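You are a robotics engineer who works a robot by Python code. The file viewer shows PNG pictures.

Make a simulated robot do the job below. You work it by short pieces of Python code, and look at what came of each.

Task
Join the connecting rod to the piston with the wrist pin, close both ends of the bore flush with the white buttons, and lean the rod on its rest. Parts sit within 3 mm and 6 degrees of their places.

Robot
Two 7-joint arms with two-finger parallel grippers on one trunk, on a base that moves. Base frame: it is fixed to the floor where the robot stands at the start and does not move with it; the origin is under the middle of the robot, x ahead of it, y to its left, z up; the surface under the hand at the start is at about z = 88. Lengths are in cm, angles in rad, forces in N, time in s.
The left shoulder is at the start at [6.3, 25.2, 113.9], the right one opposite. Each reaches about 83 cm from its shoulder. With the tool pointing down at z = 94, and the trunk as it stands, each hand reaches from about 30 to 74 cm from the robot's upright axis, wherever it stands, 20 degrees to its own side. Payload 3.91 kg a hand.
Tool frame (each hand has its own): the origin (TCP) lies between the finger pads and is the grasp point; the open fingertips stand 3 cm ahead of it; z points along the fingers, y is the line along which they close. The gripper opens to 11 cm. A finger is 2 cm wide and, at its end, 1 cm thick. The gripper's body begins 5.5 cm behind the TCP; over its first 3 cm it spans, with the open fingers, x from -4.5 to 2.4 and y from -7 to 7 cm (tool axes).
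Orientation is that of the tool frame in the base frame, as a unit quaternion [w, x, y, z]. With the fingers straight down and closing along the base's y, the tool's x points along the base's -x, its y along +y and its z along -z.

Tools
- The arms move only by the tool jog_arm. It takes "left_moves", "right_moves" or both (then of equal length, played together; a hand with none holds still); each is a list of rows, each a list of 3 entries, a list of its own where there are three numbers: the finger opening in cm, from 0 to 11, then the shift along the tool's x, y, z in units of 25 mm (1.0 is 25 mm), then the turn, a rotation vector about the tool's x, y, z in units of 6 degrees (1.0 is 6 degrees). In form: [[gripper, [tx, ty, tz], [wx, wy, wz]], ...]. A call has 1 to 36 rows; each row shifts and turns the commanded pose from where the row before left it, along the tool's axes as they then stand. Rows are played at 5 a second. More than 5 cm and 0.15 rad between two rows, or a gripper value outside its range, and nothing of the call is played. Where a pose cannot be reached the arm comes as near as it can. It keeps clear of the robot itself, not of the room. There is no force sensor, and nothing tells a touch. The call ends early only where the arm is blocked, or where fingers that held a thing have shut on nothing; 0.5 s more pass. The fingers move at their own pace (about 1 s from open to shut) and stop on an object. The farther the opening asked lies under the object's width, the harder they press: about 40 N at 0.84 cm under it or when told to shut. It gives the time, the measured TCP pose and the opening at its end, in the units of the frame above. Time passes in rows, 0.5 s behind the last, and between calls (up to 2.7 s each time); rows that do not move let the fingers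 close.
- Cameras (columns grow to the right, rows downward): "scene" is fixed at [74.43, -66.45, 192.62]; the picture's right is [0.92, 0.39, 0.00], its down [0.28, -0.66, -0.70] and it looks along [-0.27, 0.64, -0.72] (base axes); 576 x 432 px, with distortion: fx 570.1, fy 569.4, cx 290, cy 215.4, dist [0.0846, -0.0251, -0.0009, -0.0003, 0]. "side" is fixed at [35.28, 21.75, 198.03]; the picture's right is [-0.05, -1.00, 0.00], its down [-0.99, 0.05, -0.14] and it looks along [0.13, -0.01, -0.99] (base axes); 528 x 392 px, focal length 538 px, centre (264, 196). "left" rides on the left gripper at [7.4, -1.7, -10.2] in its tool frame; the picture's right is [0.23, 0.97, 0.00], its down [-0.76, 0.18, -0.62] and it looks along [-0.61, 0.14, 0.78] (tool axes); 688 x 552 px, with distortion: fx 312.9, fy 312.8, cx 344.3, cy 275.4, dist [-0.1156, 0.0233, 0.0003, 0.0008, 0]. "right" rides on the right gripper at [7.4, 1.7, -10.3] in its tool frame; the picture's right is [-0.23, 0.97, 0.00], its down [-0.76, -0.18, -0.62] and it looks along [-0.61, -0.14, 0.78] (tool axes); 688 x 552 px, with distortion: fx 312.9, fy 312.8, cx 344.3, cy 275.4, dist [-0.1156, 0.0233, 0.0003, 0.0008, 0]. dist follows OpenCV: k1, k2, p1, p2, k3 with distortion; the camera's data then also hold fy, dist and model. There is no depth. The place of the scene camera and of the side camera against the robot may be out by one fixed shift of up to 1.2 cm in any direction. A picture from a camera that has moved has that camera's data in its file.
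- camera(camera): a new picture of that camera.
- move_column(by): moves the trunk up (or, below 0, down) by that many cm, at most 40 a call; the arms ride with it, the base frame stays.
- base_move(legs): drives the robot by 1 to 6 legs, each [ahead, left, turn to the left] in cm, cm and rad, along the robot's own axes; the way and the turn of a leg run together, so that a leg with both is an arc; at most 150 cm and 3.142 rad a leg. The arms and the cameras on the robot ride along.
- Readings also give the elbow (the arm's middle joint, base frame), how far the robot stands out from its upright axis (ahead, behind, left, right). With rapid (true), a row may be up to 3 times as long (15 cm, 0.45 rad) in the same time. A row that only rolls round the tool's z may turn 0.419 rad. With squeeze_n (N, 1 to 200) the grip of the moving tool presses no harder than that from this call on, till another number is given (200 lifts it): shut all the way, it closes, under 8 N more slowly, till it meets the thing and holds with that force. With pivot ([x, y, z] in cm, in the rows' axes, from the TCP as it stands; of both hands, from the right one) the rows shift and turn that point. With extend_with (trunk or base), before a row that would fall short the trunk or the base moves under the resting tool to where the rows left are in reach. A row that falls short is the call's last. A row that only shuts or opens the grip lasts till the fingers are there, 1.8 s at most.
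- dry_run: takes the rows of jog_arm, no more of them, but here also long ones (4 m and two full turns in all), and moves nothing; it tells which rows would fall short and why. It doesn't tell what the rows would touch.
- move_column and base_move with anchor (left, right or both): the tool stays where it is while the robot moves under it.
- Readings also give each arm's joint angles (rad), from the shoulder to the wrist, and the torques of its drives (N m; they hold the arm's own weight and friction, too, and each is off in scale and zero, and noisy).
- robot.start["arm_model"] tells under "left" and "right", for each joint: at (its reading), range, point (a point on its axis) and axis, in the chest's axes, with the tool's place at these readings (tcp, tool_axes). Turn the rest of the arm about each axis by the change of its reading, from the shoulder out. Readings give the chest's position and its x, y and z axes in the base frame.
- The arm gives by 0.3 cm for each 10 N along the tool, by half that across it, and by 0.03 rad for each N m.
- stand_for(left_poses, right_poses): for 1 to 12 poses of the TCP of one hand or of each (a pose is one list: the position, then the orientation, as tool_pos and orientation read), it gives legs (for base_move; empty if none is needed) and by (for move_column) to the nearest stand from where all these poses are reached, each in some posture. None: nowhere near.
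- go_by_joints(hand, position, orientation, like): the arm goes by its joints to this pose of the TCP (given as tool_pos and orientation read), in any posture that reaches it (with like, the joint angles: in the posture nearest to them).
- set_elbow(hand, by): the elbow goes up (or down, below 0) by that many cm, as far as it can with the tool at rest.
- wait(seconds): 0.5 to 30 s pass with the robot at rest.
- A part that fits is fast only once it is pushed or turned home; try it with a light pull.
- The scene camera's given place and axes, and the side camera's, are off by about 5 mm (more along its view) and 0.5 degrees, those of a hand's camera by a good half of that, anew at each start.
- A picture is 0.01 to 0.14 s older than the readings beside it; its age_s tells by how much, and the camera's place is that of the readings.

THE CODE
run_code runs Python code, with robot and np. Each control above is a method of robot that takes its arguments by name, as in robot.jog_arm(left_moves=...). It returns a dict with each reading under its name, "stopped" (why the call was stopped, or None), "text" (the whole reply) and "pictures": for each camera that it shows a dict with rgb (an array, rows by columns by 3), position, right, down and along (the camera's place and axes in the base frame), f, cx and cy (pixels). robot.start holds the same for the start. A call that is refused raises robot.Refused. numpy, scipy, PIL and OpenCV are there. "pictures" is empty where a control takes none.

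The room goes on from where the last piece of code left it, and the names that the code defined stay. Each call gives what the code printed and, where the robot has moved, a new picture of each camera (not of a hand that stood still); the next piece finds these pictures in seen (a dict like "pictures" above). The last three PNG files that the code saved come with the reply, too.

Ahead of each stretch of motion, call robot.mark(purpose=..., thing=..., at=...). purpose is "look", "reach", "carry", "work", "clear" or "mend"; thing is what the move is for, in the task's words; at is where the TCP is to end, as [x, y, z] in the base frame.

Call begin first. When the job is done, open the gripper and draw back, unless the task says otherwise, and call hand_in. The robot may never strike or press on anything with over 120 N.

Request:
begin()

```text
The code runs in /workdir/runs/start0.
clock: 0.0
left_tool_pos: [35.13, 25.27, 122.61]
left_orientation: [0.0, 0.0, 1.0, -0.001]
left_gripper_width: 11.04
left_joint angles: [0.274, 2.374, 0.78, 1.986, -0.667, 1.602, -2.302]
left_joint torques: [7.74, 6.25, 5.34, -5.41, -0.03, 0.04, 0.04]
left_elbow: [13.26, 46.47, 138.42]
right_tool_pos: [29.13, -6.42, 115.07]
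right_orientation: [0.001, -0.001, 1.0, 0.0]
right_gripper_width: 11.0
right_joint angles: [2.166, 0.283, -0.972, 2.147, -1.082, 2.011, -1.127]
right_joint torques: [13.26, -0.16, 6.73, -3.11, 0.01, 0.1, 0.0]
right_elbow: [38.32, -32.05, 119.83]
trunk travel left (down, up): [-40.2, 11.2]
robot x, y, heading: [0.02, 0.11, 0.005]
stands out: [45.8, 29.0, 54.7, 39.4]
chest position: [4.54, 0.02, 114.77]
chest axes: [[0.8941, 0.0, -0.4479], [0.0, 1.0, 0.0], [0.4479, 0.0, 0.8941]]
at 0 s; pictures: scene, right, left, side
```

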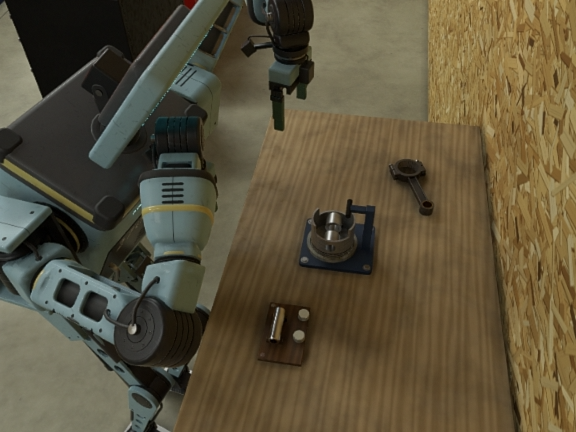

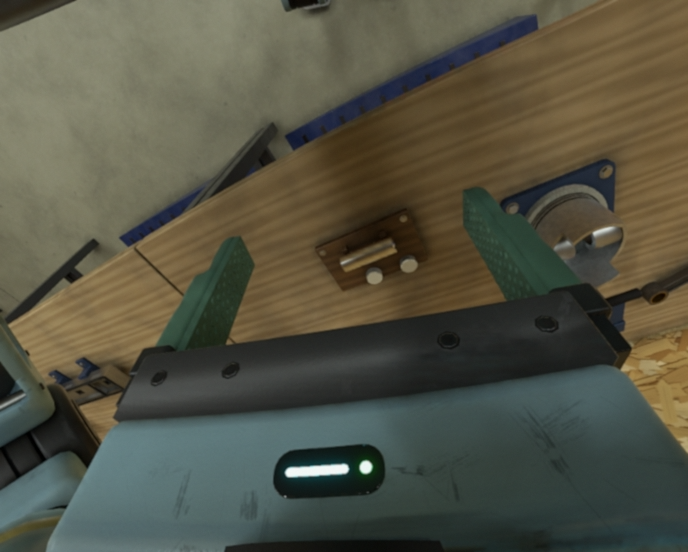

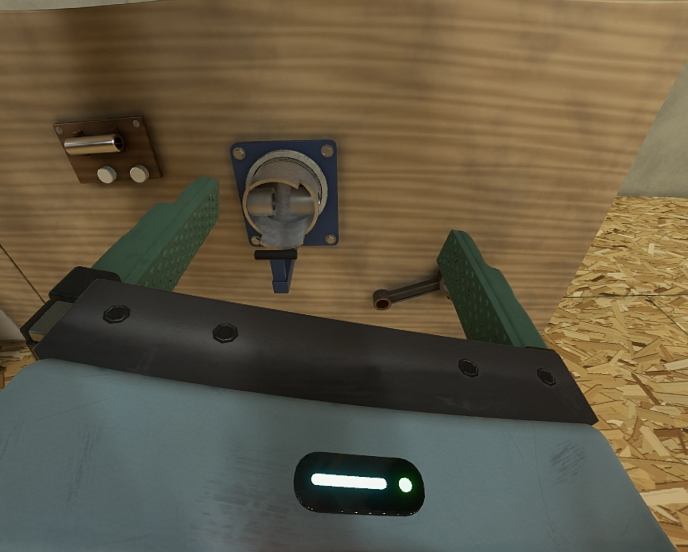

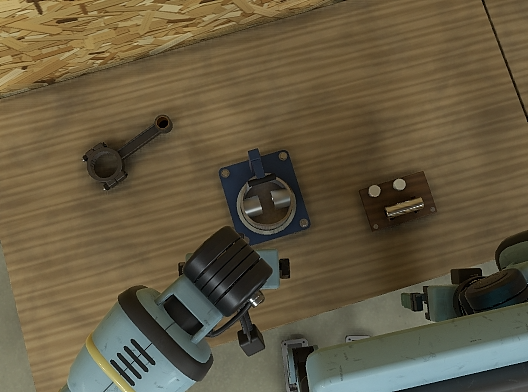

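```python
import cv2, json
from PIL import Image
S=robot.start
print(S.keys())
for k,p in S['pictures'].items():
    print(k,{a:(b if a!='rgb' else b.shape) for a,b in p.items()})
print(json.dumps(S['arm_model'],default=str)[:4000])
def crop(p,x0,y0,x1,y1,s,name):
    im=p['rgb'][y0:y1,x0:x1]
    im=cv2.resize(im,None,fx=s,fy=s,interpolation=cv2.INTER_CUBIC)
    Image.fromarray(im).save(name)
P=S['pictures']
crop(P['side'],200,130,340,260,7,'a.png')
crop(P['scene'],285,185,395,285,9,'b.png')
crop(P['left'],210,125,360,305,6,'c.png')
```

```text
dict_keys(['stopped', 'text', 'clock', 'left_tool_pos', 'left_orientation', 'left_gripper_width', 'left_joint angles', 'left_joint torques', 'left_elbow', 'right_tool_pos', 'right_orientation', 'right_gripper_width', 'right_joint angles', 'right_joint torques', 'right_elbow', 'trunk travel left (down, up)', 'robot x, y, heading', 'stands out', 'chest position', 'chest axes', 'pictures', 'arm_model'])
scene {'position': array([ 74.43, -66.45, 192.62]), 'right': array([0.9217, 0.3878, 0.    ]), 'down': array([ 0.2774, -0.6594, -0.6988]), 'along': array([-0.271 ,  0.6441, -0.7154]), 'f': 570.1, 'cx': 290.0, 'cy': 215.4, 'fy': 569.4, 'dist': array([ 0.0846, -0.0251, -0.0009, -0.0003,  0.    ]), 'model': 'radial', 'age_s': 0.079, 'rgb': (432, 576, 3)}
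right {'position': array([ 21.74,  -4.55, 125.38]), 'right': array([2.277e-01, 9.737e-01, 6.000e-04]), 'down': array([ 0.7609, -0.1783,  0.6239]), 'along': array([ 0.6076, -0.1416, -0.7815]), 'f': 312.9, 'cx': 344.3, 'cy': 275.4, 'fy': 312.8, 'dist': array([-0.1156,  0.0233,  0.0003,  0.0008,  0.    ]), 'model': 'radial', 'age_s': 0.034, 'rgb': (552, 688, 3)}
left {'position': array([ 27.61,  23.45, 132.99]), 'right': array([-0.227 ,  0.9739, -0.0013]), 'down': array([0.7604, 0.1781, 0.6246]), 'along': array([ 0.6086,  0.1408, -0.7809]), 'f': 312.9, 'cx': 344.3, 'cy': 275.4, 'fy': 312.8, 'dist': array([-0.1156,  0.0233,  0.0003,  0.0008,  0.    ]), 'model': 'radial', 'age_s': 0.02, 'rgb': (552, 688, 3)}
side {'position': array([ 35.28,  21.75, 198.03]), 'right': array([-0.0461, -0.9989,  0.    ]), 'down': array([-0.9898,  0.0457, -0.135 ]), 'along': array([ 0.1349, -0.0062, -0.9908]), 'f': 538.5, 'cx': 264.0, 'cy': 196.0, 'age_s': 0.081, 'rgb': (392, 528, 3)}
{"left": {"at": [0.27437, 2.37365, 0.78086, 1.98601, -0.66584, 1.60239, -2.30261], "range": [[-1.15192, 2.96706], [-0.40143, 2.56563], [-2.56563, 2.56563], [0.03491, 2.51327], [-2.86234, 2.86234], [-2.00713, 2.00713], [-3.00197, 3.00197]], "point": [[2.0, 18.2, 0.0], [2.0, 25.2, 0.0], [0.05, 32.14, 6.91], [-2.83, 46.8, 25.03], [3.03, 40.78, 30.96], [15.21, 25.25, 37.8], [17.67, 25.25, 32.88]], "axis": [[0.0, -1.0, 0.0], [0.9626, 0.0, 0.271], [0.1949, -0.6946, -0.6924], [0.8113, 0.5109, -0.2842], [-0.583, 0.7436, -0.3275], [0.6651, 0.6682, 0.3332], [-0.448, 0.0001, 0.894]], "slides": [false, false, false, false, false, false, false], "tcp": [23.72, 25.25, 20.81], "tool_axes": [[-0.894, 0.0, -0.448], [0.0001, 1.0, -0.0001], [0.448, -0.0001, -0.894]]}, "right": {"at": [2.16595, 0.28222, -0.97267, 2.14728, -1.08245, 2.00992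, -1.12713], "range": [[-1.15192, 2.96706], [-0.40143, 2.56563], [-2.56563, 2.56563], [0.03491, 2.51327], [-2.86234, 2.86234], [-2.00713, 2.00713], [-3.00197, 3.00197]], "point": [[2.0, -18.2, 0.0], [2.0, -25.2, 0.0], [9.94, -27.98, 5.38], [28.09, -32.09, 19.71], [24.59, -23.46, 24.06], [13.35, -6.38, 28.35], [15.82, -6.38, 23.43]], "axis": [[0.0, -1.0, 0.0], [0.5607, 0.0, -0.828], [0.7953, -0.2785, 0.5385], [-0.5932, -0.5408, 0.5964], [-0.5384, 0.8172, 0.2055], [-0.8069, -0.4296, -0.4054], [0.4489, 0.0002, -0.8936]], "slides": [false, false, false, false, false, false, false], "tcp": [21.88, -6.38, 11.37], "tool_axes": [[-0.8936, -0.0004, -0.4489], [-0.0005, 1.0, 0.0], [0.4489, 0.0002, -0.8936]]}}
at 0 s; pictures: a.png, b.png, c.png
```

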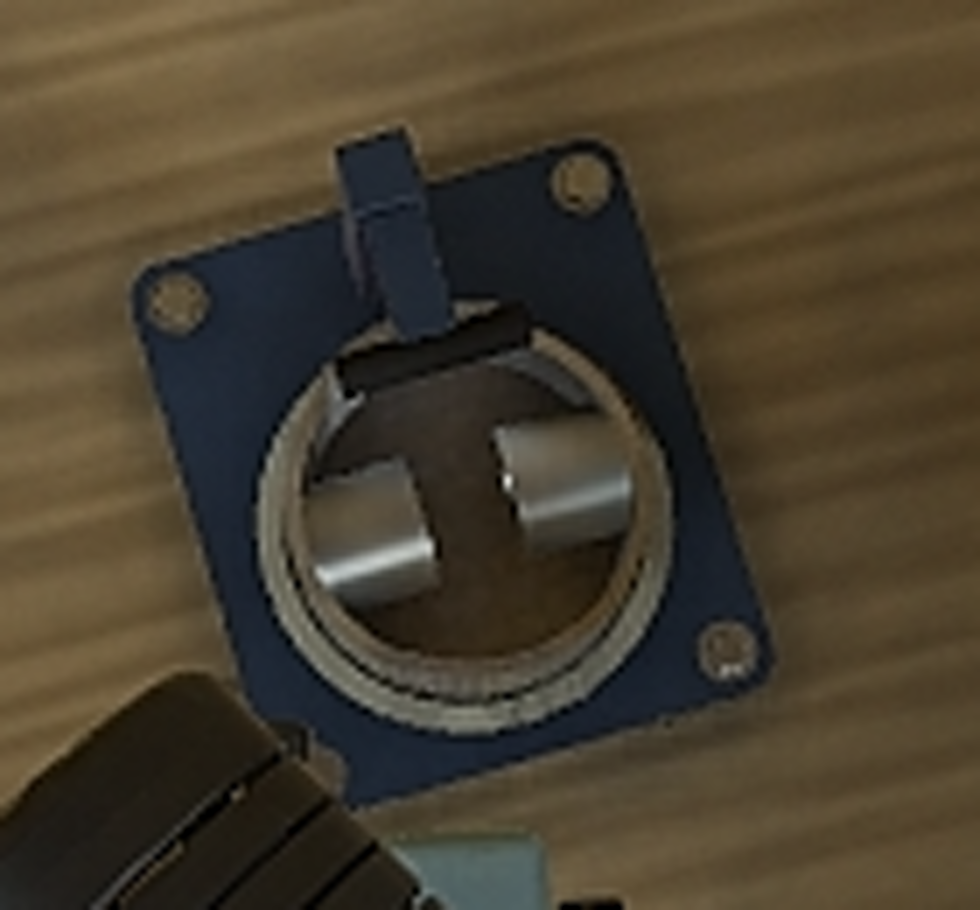

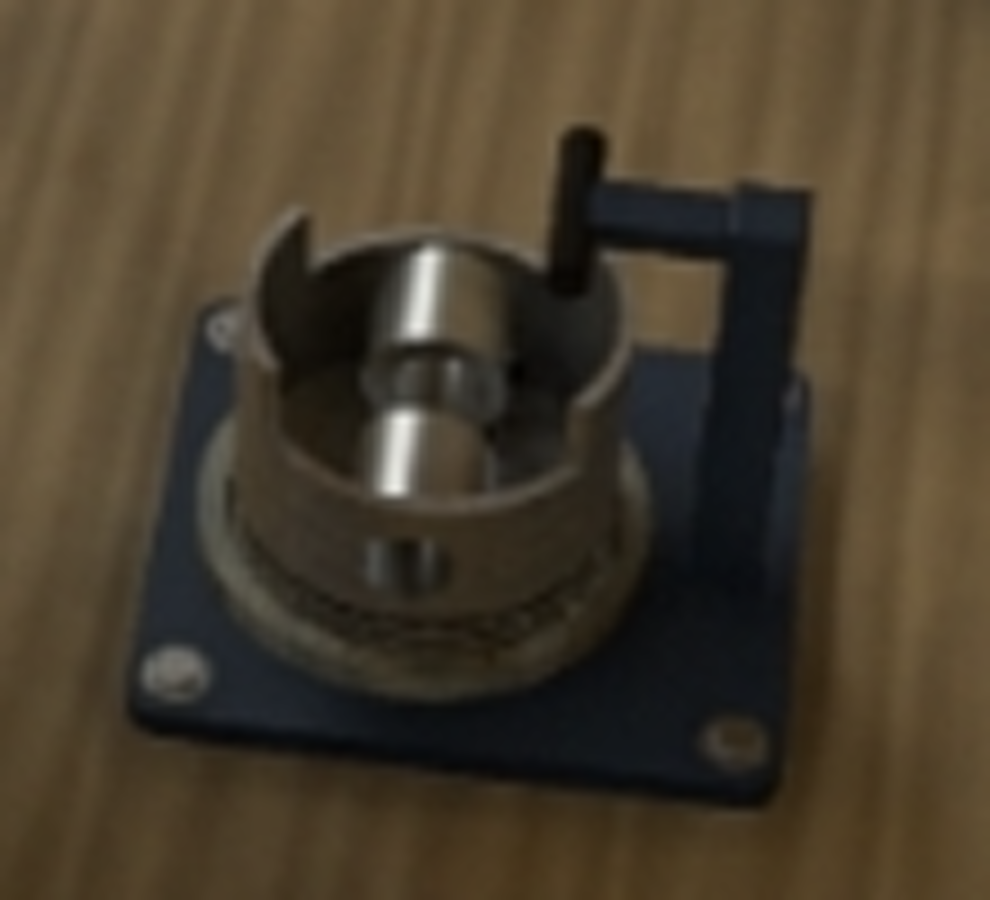

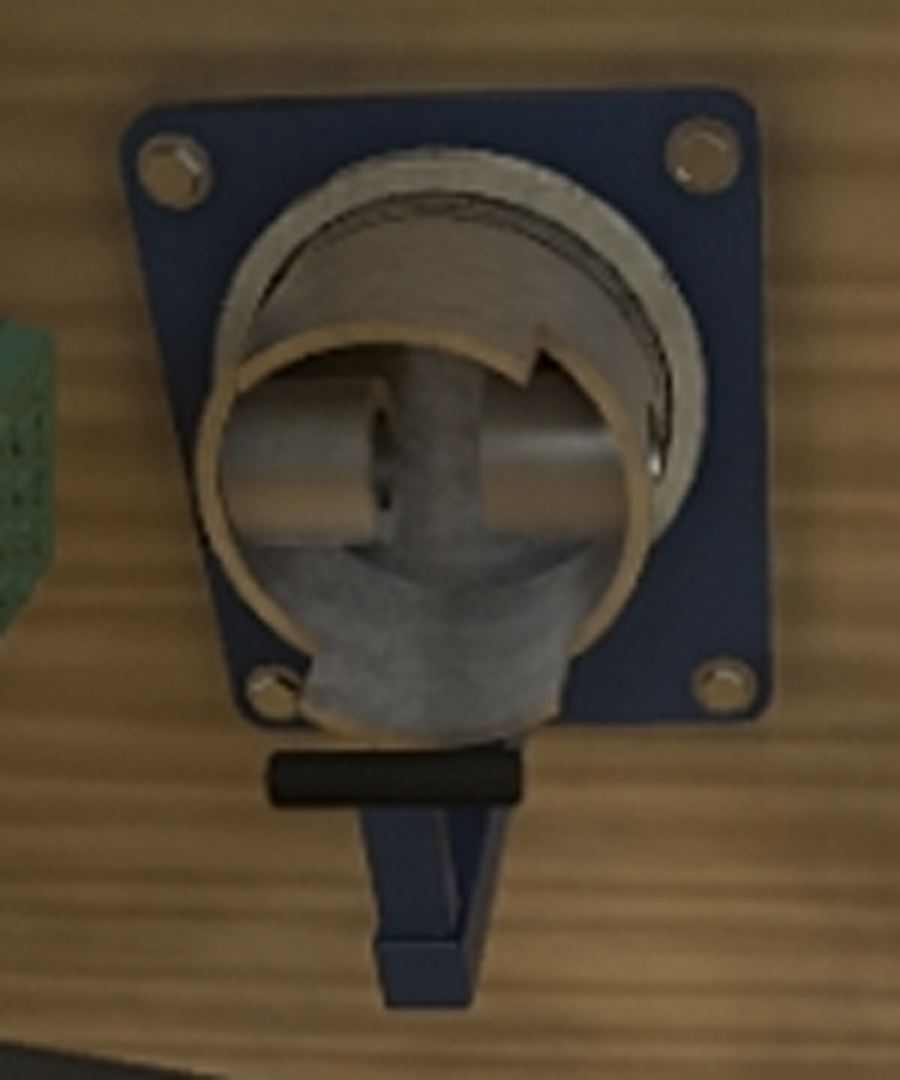

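```python
crop(P['side'],70,100,190,205,8,'a.png')
crop(P['scene'],375,145,450,225,12,'b.png')
crop(P['left'],360,255,470,325,9,'c.png')
```

```text
at 0 s; pictures: a.png, b.png, c.png
```

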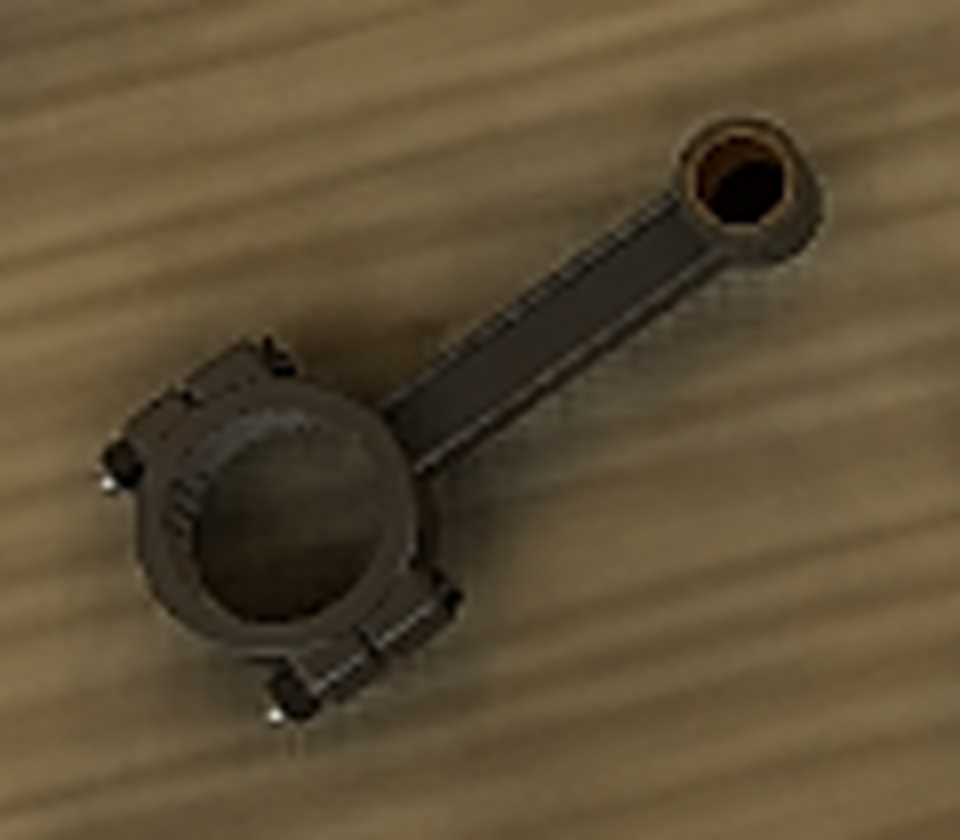

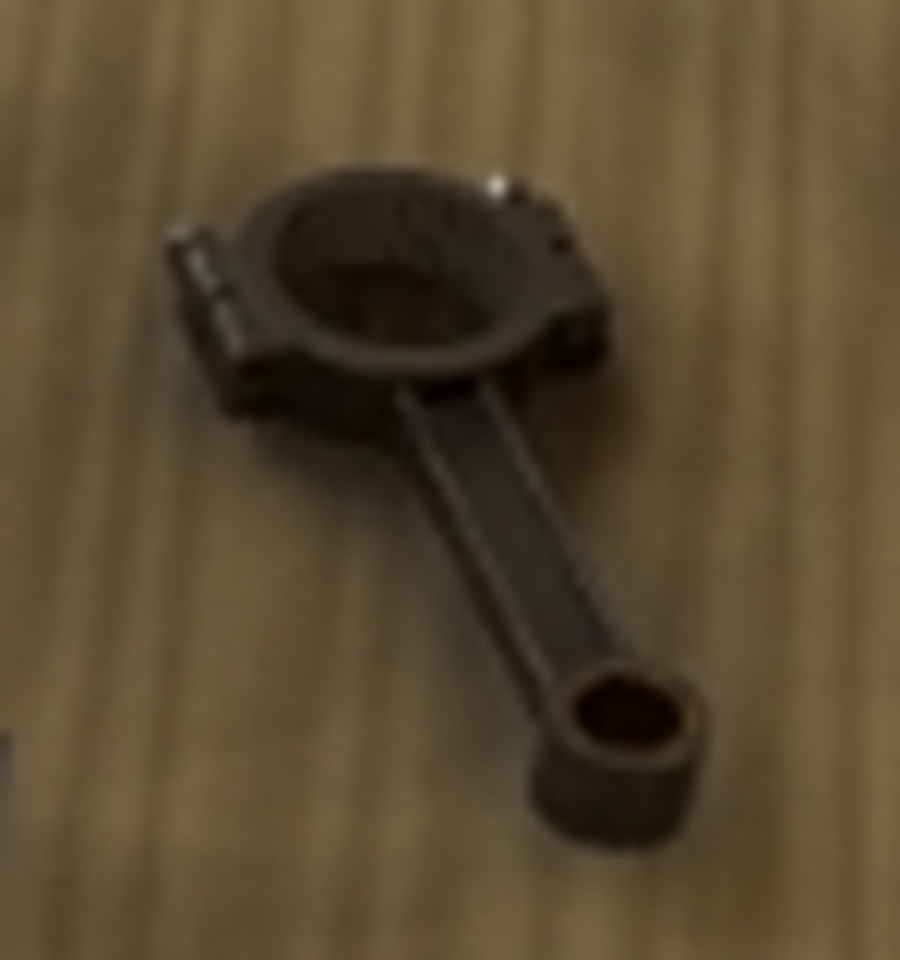

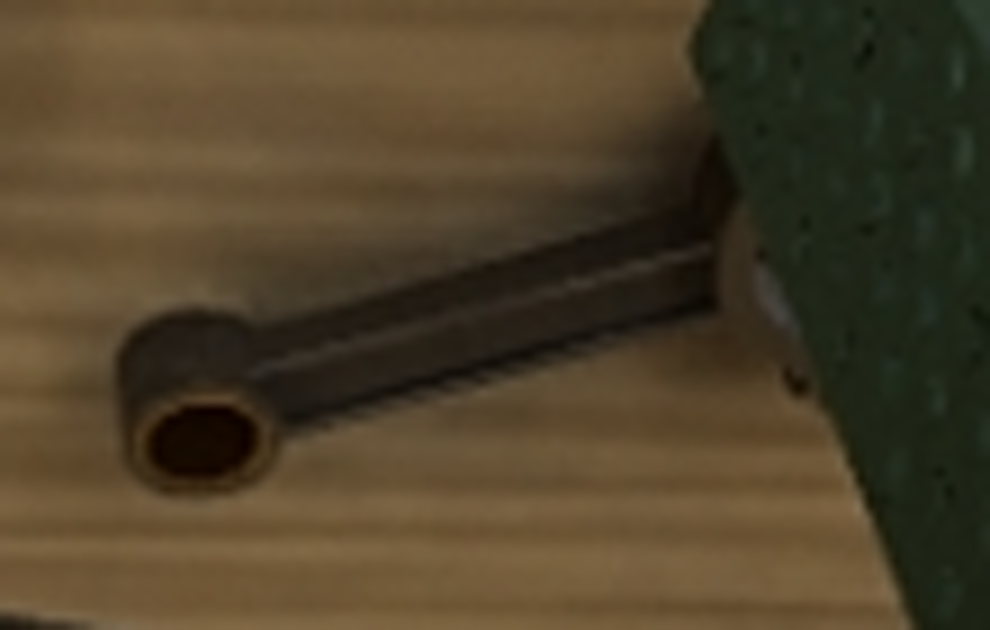

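```python
crop(P['side'],350,160,450,240,10,'a.png')
crop(P['scene'],250,295,325,375,12,'b.png')
a=cv2.resize(P['left']['rgb'][105:195,45:170],None,fx=8,fy=8,interpolation=cv2.INTER_CUBIC)
b=cv2.resize(P['right']['rgb'][205:295,310:435],None,fx=8,fy=8,interpolation=cv2.INTER_CUBIC)
Image.fromarray(np.vstack([a,b])).save('c.png')
```

```text
at 0 s; pictures: a.png, b.png, c.png
```

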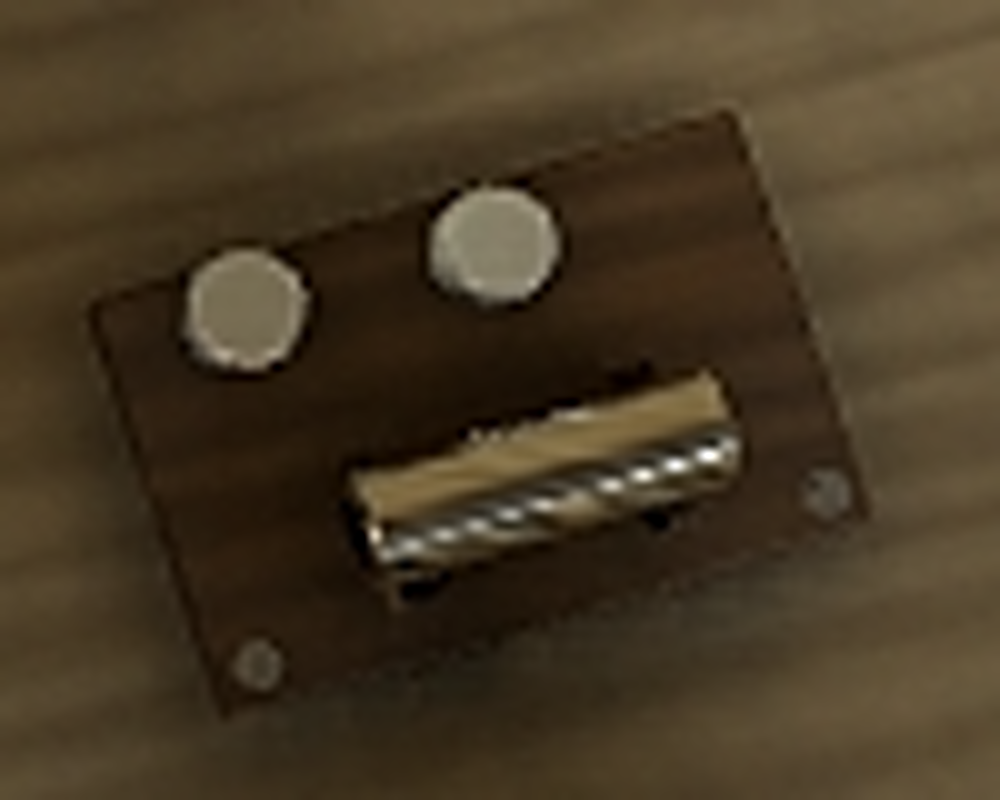

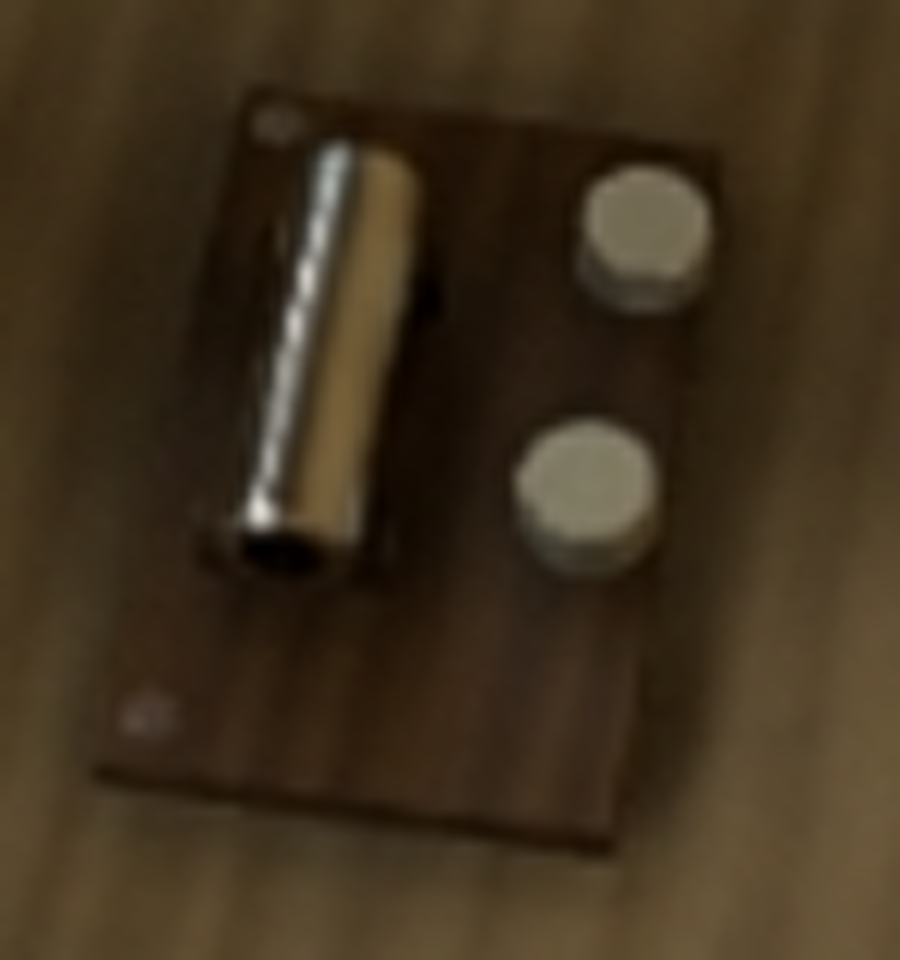

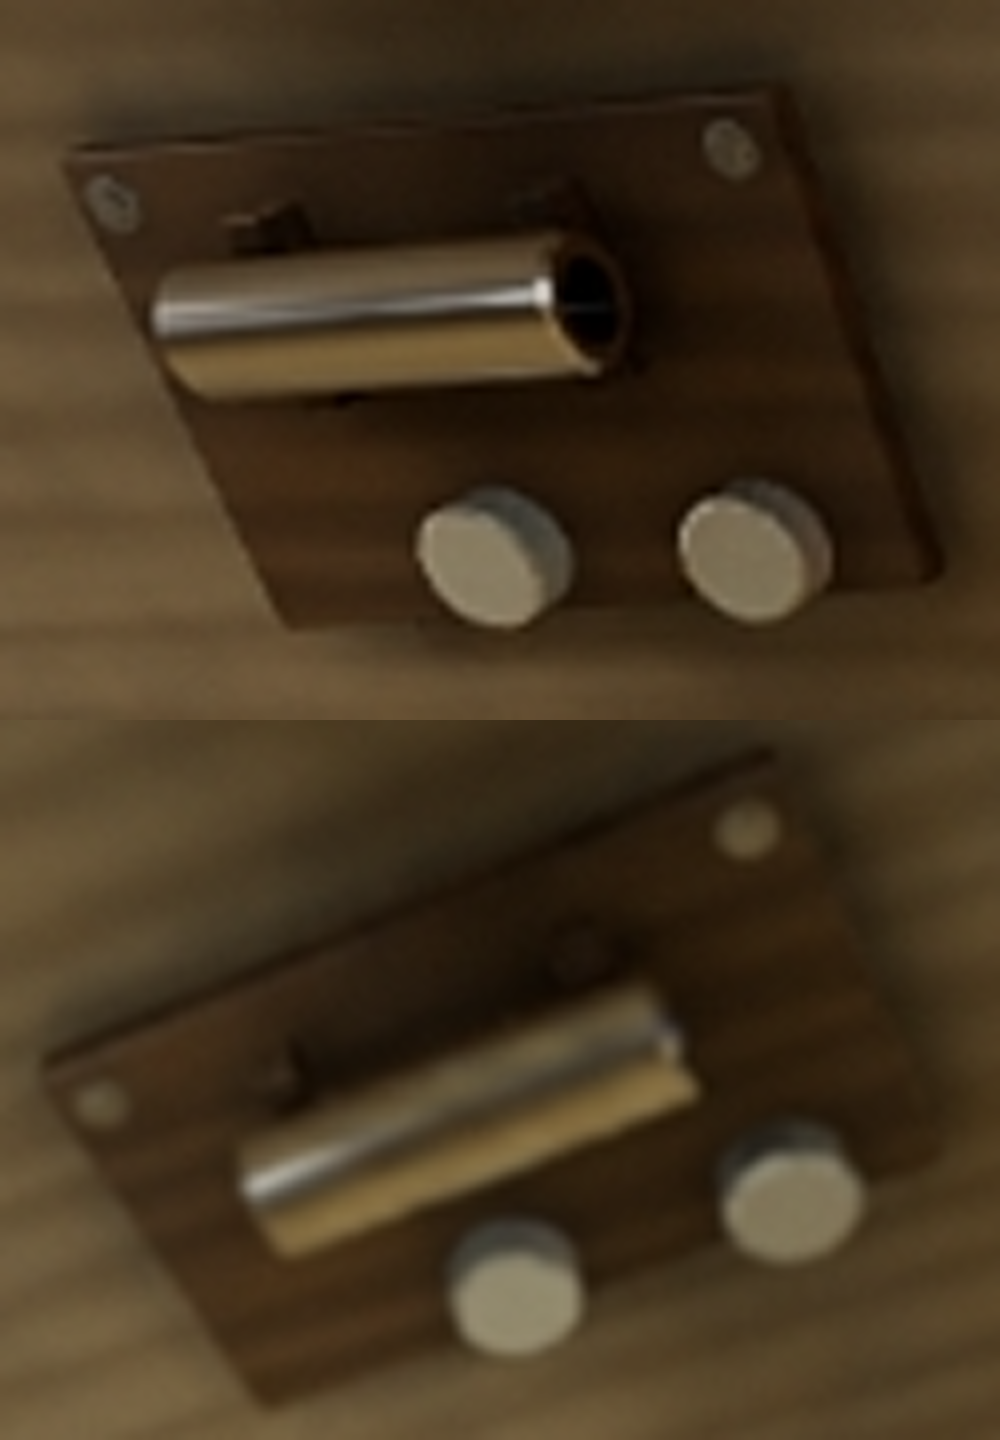

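```python
from scipy.spatial.transform import Rotation as Rot
from scipy.optimize import least_squares
np.set_printoptions(precision=3,suppress=True,linewidth=160)
def cam(p):
    R=np.array([p['right'],p['down'],p['along']],float).T
    U,_,V=np.linalg.svd(R); R=U@V
    return dict(R=R,t=np.array(p['position'],float),K=np.array([[p['f'],0,p['cx']],[0,p.get('fy',p['f']),p['cy']],[0,0,1.]]),d=np.array(p.get('dist',np.zeros(5)),float))
def corr(c,x):
    c=dict(c); c['t']=c['t']+c['R']@x[:3]; c['R']=c['R']@Rot.from_rotvec(x[3:6]).as_matrix(); return c
def proj(c,X):
    X=np.atleast_2d(X); Y=(X-c['t'])@c['R']
    x=Y[:,0]/Y[:,2]; y=Y[:,1]/Y[:,2]; k1,k2,p1,p2,k3=c['d']; r2=x*x+y*y
    g=1+k1*r2+k2*r2**2+k3*r2**3
    xd=x*g+2*p1*x*y+p2*(r2+2*x*x); yd=y*g+p1*(r2+2*y*y)+2*p2*x*y
    return np.c_[c['K'][0,0]*xd+c['K'][0,2],c['K'][1,1]*yd+c['K'][1,2]]
def ray(c,uv):
    n=cv2.undistortPointsIter(np.array(uv,float).reshape(-1,1,2),c['K'],c['d'],None,None,(3,100,1e-10)).reshape(-1,2)
    d=np.c_[n,np.ones(len(n))]@c['R'].T
    return d/np.linalg.norm(d,axis=1)[:,None]
def onz(c,uv,z):
    d=ray(c,uv); return c['t']+d*((z-c['t'][2])/d[:,2])[:,None]
def tri(obs):
    A=np.zeros((3,3));b=np.zeros(3)
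    for c,uv in obs:
        d=ray(c,uv)[0]; M=np.eye(3)-np.outer(d,d); A+=M; b+=M@c['t']
    X=np.linalg.solve(A,b)
    X=least_squares(lambda X:np.concatenate([proj(c,X)[0]-uv for c,uv in obs]),X).x
    return X,[np.round(proj(c,X)[0]-uv,1) for c,uv in obs]
def px(x0,y0,s): return lambda u,v:np.array([x0+u/s,y0+v/s])
C0={k:cam(P[k]) for k in P}
sf=px(200,130,7);cf=px(285,185,9);lf=px(210,125,6)
st=px(350,160,10);ct=px(250,295,12);lt=px(45,105,8);rt=px(310,205,8)
sr=px(70,100,8);cr=px(375,145,12);lr=px(360,255,9)
O={'bFL':{'side':sf(178,302),'left':lf(723,685)},
'bFR':{'side':sf(580,182),'left':lf(277,690),'scene':cf(735,742)},
'bNR':{'side':sf(727,650),'left':lf(175,172),'scene':cf(175,672),'right':np.array([513,208.5])},
'bNL':{'left':lf(703,155),'right':np.array([606.5,171.5])},
'sL':{'side':st(259,664),'scene':ct(277,122),'left':lt(732,148),'right':rt(746,108)},
'sR':{'side':st(827,493),'scene':ct(148,715),'left':lt(112,203),'right':rt(102,383)},
'btL':{'side':st(247,307),'scene':ct(647,222),'left':lt(742,558),'right':rt(792,485)},
'btR':{'side':st(496,242),'scene':ct(587,480),'left':lt(480,565),'right':rt(516,583)},
'se':{'side':sr(742,180),'scene':cr(628,712),'left':lr(202,440)},
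'be':{'side':sr(275,513),'scene':cr(400,268)},
'post':{'side':sf(378,170),'scene':cf(772,212),'left':lf(424,975)},
}
for n,o in O.items():
    print(n,*tri([(C0[k],v) for k,v in o.items()]))
names=list(O);cams=['scene','side','left','right']
def res(x):
    r=[]
    cc={k:corr(C0[k],x[6*i:6*i+6]) for i,k in enumerate(cams)}
    sh=x[24:27]
    for k in ['scene','side']: cc[k]['t']=cc[k]['t']+sh
    X=x[27:].reshape(-1,3)
    for n,Xn in zip(names,X):
        for k,v in O[n].items(): r+=list((proj(cc[k],Xn)[0]-v)/0.4)
    for i,k in enumerate(cams):
        s=1 if i<2 else .55
        r+=list(x[6*i:6*i+3]/(.35*s))+list(x[6*i+3:6*i+6]/(.006*s))
    r+=list(sh/.6)
    res.cc=cc
    return np.array(r)
x0=np.r_[np.zeros(27),np.concatenate([tri([(C0[k],v) for k,v in O[n].items()])[0] for n in names])]
so=least_squares(res,x0); res(so.x); C1=res.cc
print(so.cost,so.x[:24].reshape(4,6),so.x[24:27])
for n,X in zip(names,so.x[27:].reshape(-1,3)): print(n,X)
crop(P['right'],490,145,688,345,5,'a.png')
```

```text
bFL [55.467 28.032 88.096] [array([ 3.8, -0.5]), array([3.1, 0.4])]
bFR [57.781 16.214 90.094] [array([3.1, 1.1]), array([3.8, 4.1]), array([-3.9,  2.4])]
bNR [43.743 12.68  90.003] [array([3.3, 2. ]), array([3. , 2.2]), array([-4.1,  3. ]), array([1.2, 1.4])]
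bNL [40.55  24.028 90.176] [array([-0.,  0.]), array([ 0., -0.])]
sL [42.138 -1.509 90.191] [array([2.5, 3.1]), array([-4.2,  1.4]), array([2.7, 2. ]), array([0.8, 2. ])]
sR [ 44.977 -13.063  90.25 ] [array([2. , 3.4]), array([-4.3,  0.2]), array([3.4, 2.2]), array([-0.5,  2.7])]
btL [49.269 -1.663 91.032] [array([2.7, 3. ]), array([-4.8,  2.1]), array([3.7, 2.3]), array([0.7, 2.6])]
btR [50.314 -6.761 91.075] [array([2.7, 3.1]), array([-4.4,  1.4]), array([3.9, 2.3]), array([0.3, 2.7])]
se [66.08  40.582 90.851] [array([ 2.4, -0.5]), array([-2.9,  4. ]), array([4.4, 3.3])]
be [58.005 52.956 91.709] [array([-0.7, -1.5]), array([-2.2,  0.5])]
post [ 55.692  21.981 102.61 ] [array([3.5, 1.3]), array([-3.9,  4.1]), array([4.1, 4.1])]
10.894398305058273 [[-0.04   0.155  0.264 -0.005 -0.003 -0.   ]
 [ 0.133  0.034 -0.069  0.002  0.003  0.007]
 [ 0.226  0.092  0.247 -0.002  0.005  0.001]
 [-0.271  0.071 -0.207 -0.001 -0.002 -0.002]] [-0.338 -0.234 -0.686]
bFL [54.907 27.948 89.241]
bFR [57.865 15.998 89.16 ]
bNR [43.943 12.606 89.206]
bNL [41.008 24.568 89.168]
sL [42.434 -1.823 89.113]
sR [ 45.307 -13.593  89.17 ]
btL [49.548 -1.973 90.178]
btR [50.605 -7.153 90.204]
se [65.858 40.195 90.504]
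be [57.855 52.242 90.325]
post [ 55.703  21.858 102.037]
at 0 s; pictures: a.png
```

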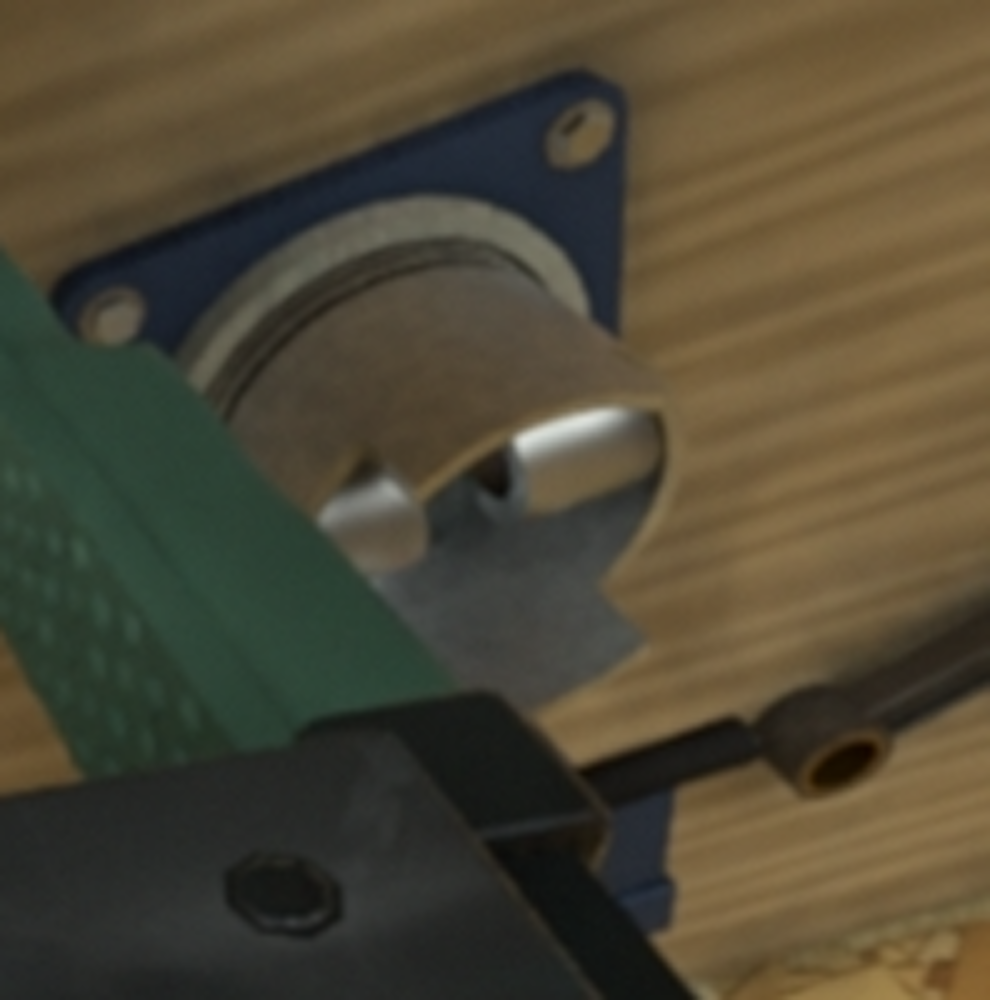

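```python
rf=px(490,145,5)
yaw=np.radians(13.75); A=np.array([np.cos(yaw),np.sin(yaw),0]);B=np.array([-np.sin(yaw),np.cos(yaw),0]);Z=np.array([0,0,1.])
F=np.c_[A,B,Z]
def T(name,**o):
    X,r=tri([(C1[k],v) for k,v in o.items()]); print(name,X,'fix',X@F,r); return X
for n,X in zip(names,so.x[27:].reshape(-1,3)): print(n,X@F)
T('NLtop',scene=cf(300,208),left=lf(530,380))
T('NRtop',scene=cf(272,372),right=rf(420,495))
T('NRbot',scene=cf(278,430),right=rf(362,452))
T('FRtop',scene=cf(580,405),left=lf(303,705))
T('FRbot',scene=cf(572,465),left=lf(310,660))
T('FLtop',right=rf(645,640),left=lf(558,708))
T('FLbot',right=rf(605,580),left=lf(572,655))
T('barL',side=sf(340,378),scene=cf(583,145),left=lf(520,778),right=rf(742,738))
T('barR',side=sf(530,327),scene=cf(568,278),left=lf(270,778))
T('pinL',side=st(368,522),left=lt(585,300),right=rt(668,320))
T('pinR',side=st(728,422),scene=ct(288,548),right=rt(265,478))
T('se',side=sr(742,180),scene=cr(628,712),left=lr(202,440),right=rf(843,765))
print('boss corners',onz(C1['side'],[sf(402,460),sf(440,585),sf(495,430),sf(527,550)],93.5)@F)
print('rim',onz(C1['left'],[lf(198,470),lf(652,500)],95)@F)
print('btn',onz(C1['side'],[st(187,307),st(307,307),st(247,247),st(247,369)],90.2)@F)
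print('btn',onz(C1['scene'],[ct(517,485),ct(657,480),ct(587,420),ct(587,542)],90.2)@F)
print('rod se',onz(C1['side'],[sr(680,180),sr(805,180),sr(697,180),sr(787,180)],90.4))
print('rod be',onz(C1['side'],[sr(135,513),sr(418,513),sr(170,513),sr(383,513)],90.4))
print('shank',onz(C1['side'],[sr(385,405),sr(425,475),sr(675,195),sr(715,255)],89.8))
print('lugs',onz(C1['side'],[sr(122,428),sr(250,340),sr(320,705),sr(448,612)],90.1))
for b in [6,5.5,5]:
    c=C1['scene'];d=ray(c,cf(405,565))[0]; print('bore',(c['t']+d*(b-2-c['t']@B)/(d@B))@F)
```

```text
bFL [59.977 14.097 89.241]
bFR [60.009  1.785 89.16 ]
bNR [45.68   1.8   89.206]
bNL [45.672 14.117 89.168]
sL [ 40.785 -11.857  89.113]
sR [ 40.777 -23.973  89.17 ]
btL [ 47.659 -13.694  90.178]
btR [ 47.455 -18.976  90.204]
se [73.525 23.389 90.504]
be [68.614 36.993 90.325]
post [ 59.302   7.992 102.037]
NLtop [43.591 21.922 97.49 ] fix [47.552 10.933 97.49 ] [array([ 0.5, -0.2]), array([-0.1, -0.2])]
NRtop [44.921 16.26  97.437] fix [47.499  5.117 97.437] [array([ 0.1, -0.2]), array([-0.1, -0. ])]
NRbot [45.129 16.158 95.262] fix [47.677  4.969 95.262] [array([-0.2,  0.4]), array([0.2, 0.1])]
FRtop [52.396 18.053 97.487] fix [55.185  5.082 97.487] [array([-0.1,  0. ]), array([0., 0.])]
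FRbot [52.445 17.809 95.544] fix [55.175  4.833 95.544] [array([ 0.1, -0. ]), array([-0., -0.])]
FLtop [51.256 23.717 97.183] fix [55.424 10.854 97.183] [array([-0.1,  0.9]), array([ 0.4, -0.8])]
FLbot [50.934 23.838 95.216] fix [55.14  11.049 95.216] [array([-0.2,  1.4]), array([ 0.7, -1.3])]
barL [ 50.539  23.124 101.296] fix [ 54.587  10.449 101.296] [array([-0. , -0.4]), array([ 0.3, -0.1]), array([-0.4, -0.1]), array([ 0.3, -0.4])]
barR [ 51.561  18.169 101.516] fix [ 54.402   5.393 101.516] [array([-0.1, -0.3]), array([-0.8,  0.3]), array([0.2, 0.2])]
pinL [44.932 -3.732 91.011] fix [ 42.757 -14.305  91.011] [array([-0.5,  0.5]), array([-0.3,  0.6]), array([-0.3, -0.3])]
pinR [ 46.625 -10.956  91.132] fix [ 42.685 -21.724  91.132] [array([-1.,  0.]), array([-0.5,  0.1]), array([-0.4,  0.4])]
se [65.92  40.177 90.418] fix [73.58  23.357 90.418] [array([ 0.1, -0.3]), array([0.1, 0.3]), array([-0.3, -0.2]), array([ 0.5, -0.2])]
boss corners [[53.063  9.305 93.5  ]
 [49.411  9.302 93.5  ]
 [53.124  6.582 93.5  ]
 [49.648  6.71  93.5  ]]
rim [[50.553  2.959 95.   ]
 [51.512 13.004 95.   ]]
btn [[ 48.021 -12.538  90.2  ]
 [ 47.323 -14.853  90.2  ]
 [ 48.833 -14.082  90.2  ]
 [ 46.476 -13.297  90.2  ]]
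btn [[ 46.291 -19.29   90.2  ]
 [ 48.638 -18.812  90.2  ]
 [ 47.28  -17.827  90.2  ]
 [ 47.637 -20.199  90.2  ]]
rod se [[65.951 41.784 90.4  ]
 [65.784 38.596 90.4  ]
 [65.928 41.35  90.4  ]
 [65.808 39.055 90.4  ]]
rod be [[58.017 55.746 90.4  ]
 [57.641 48.611 90.4  ]
 [57.971 54.864 90.4  ]
 [57.688 49.494 90.4  ]]
shank [[60.617 49.556 89.8  ]
 [58.744 48.569 89.8  ]
 [65.736 42.036 89.8  ]
 [64.101 41.053 89.8  ]]
lugs [[60.299 56.154 90.1  ]
 [62.418 52.882 90.1  ]
 [52.912 51.235 90.1  ]
 [55.119 47.975 90.1  ]]
bore [51.219  4.    91.915]
bore [51.247  3.5   92.492]
bore [51.275  3.    93.07 ]
at 0 s; pictures: none, as the robot has not moved
```

```python
def q2R(q): return Rot.from_quat([q[1],q[2],q[3],q[0]]).as_matrix()
def R2q(R):
    q=Rot.from_matrix(R).as_quat(); return [q[3],q[0],q[1],q[2]]
AM=S['arm_model']
def fk(h,q,st=S,allp=False):
    m=AM[h]; R=np.eye(3);t=np.zeros(3); pts=[]
    for i in range(7):
        p=np.array(m['point'][i]);a=np.array(m['axis'][i]);a=a/np.linalg.norm(a)
        pts.append(R@p+t)
        Ri=Rot.from_rotvec(a*(q[i]-m['at'][i])).as_matrix()
        t=R@(p-Ri@p)+t; R=R@Ri
    Cx=np.array(st['chest axes']).T; c=np.array(st['chest position'])
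    p=Cx@(R@np.array(m['tcp'])+t)+c; Rt=Cx@R@np.array(m['tool_axes']).T
    if allp: return p,Rt,np.array(pts)@Cx.T+c
    return p,Rt
for h in ['left','right']: print(fk(h,S[h+'_joint angles'],allp=True))
def gam(im,g=0.6): return (255*(im/255.)**g).astype(np.uint8)
def crop(p,x0,y0,x1,y1,s,name=None,g=0.7):
    im=cv2.resize(gam(p['rgb'][y0:y1,x0:x1],g),None,fx=s,fy=s,interpolation=cv2.INTER_CUBIC)
    if name: Image.fromarray(im).save(name)
    return im
crop(P['scene'],225,0,335,140,7,'a.png')
Image.fromarray(np.hstack([crop(P['left'],80,165,240,355,4),crop(P['left'],420,165,580,355,4)])).save('b.png')
crop(P['side'],160,215,320,375,6,'c.png')
for i in range(2):
    r=robot.camera(camera='left'); print(r['text'], r['pictures']['left']['position'])
```

```text
(array([ 35.099,  25.291, 122.724]), array([[-1.   , -0.001,  0.   ],
       [-0.001,  1.   ,  0.001],
       [-0.   ,  0.001, -1.   ]]), array([[  6.328,  18.22 , 113.874],
       [  6.328,  25.22 , 113.874],
       [  7.683,  32.157, 120.928],
       [ 13.233,  46.812, 138.42 ],
       [ 21.134,  40.796, 141.087],
       [ 35.097,  25.273, 141.727],
       [ 35.094,  25.278, 136.226]]))
(array([ 29.215,  -6.396, 115.158]), array([[-1.   ,  0.   ,  0.001],
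       [ 0.   ,  1.   , -0.   ],
       [-0.001, -0.   , -1.   ]]), array([[  6.328, -18.18 , 113.874],
       [  6.328, -25.18 , 113.874],
       [ 15.835, -27.967, 115.128],
       [ 38.477, -32.097, 119.814],
       [ 37.304, -23.47 , 125.278],
       [ 29.19 ,  -6.39 , 134.161],
       [ 29.196,  -6.392, 128.656]]))
taken [ 27.61  23.45 132.99]
taken [ 27.61  23.45 132.99]
at 0 s; pictures: a.png, b.png, c.png
```

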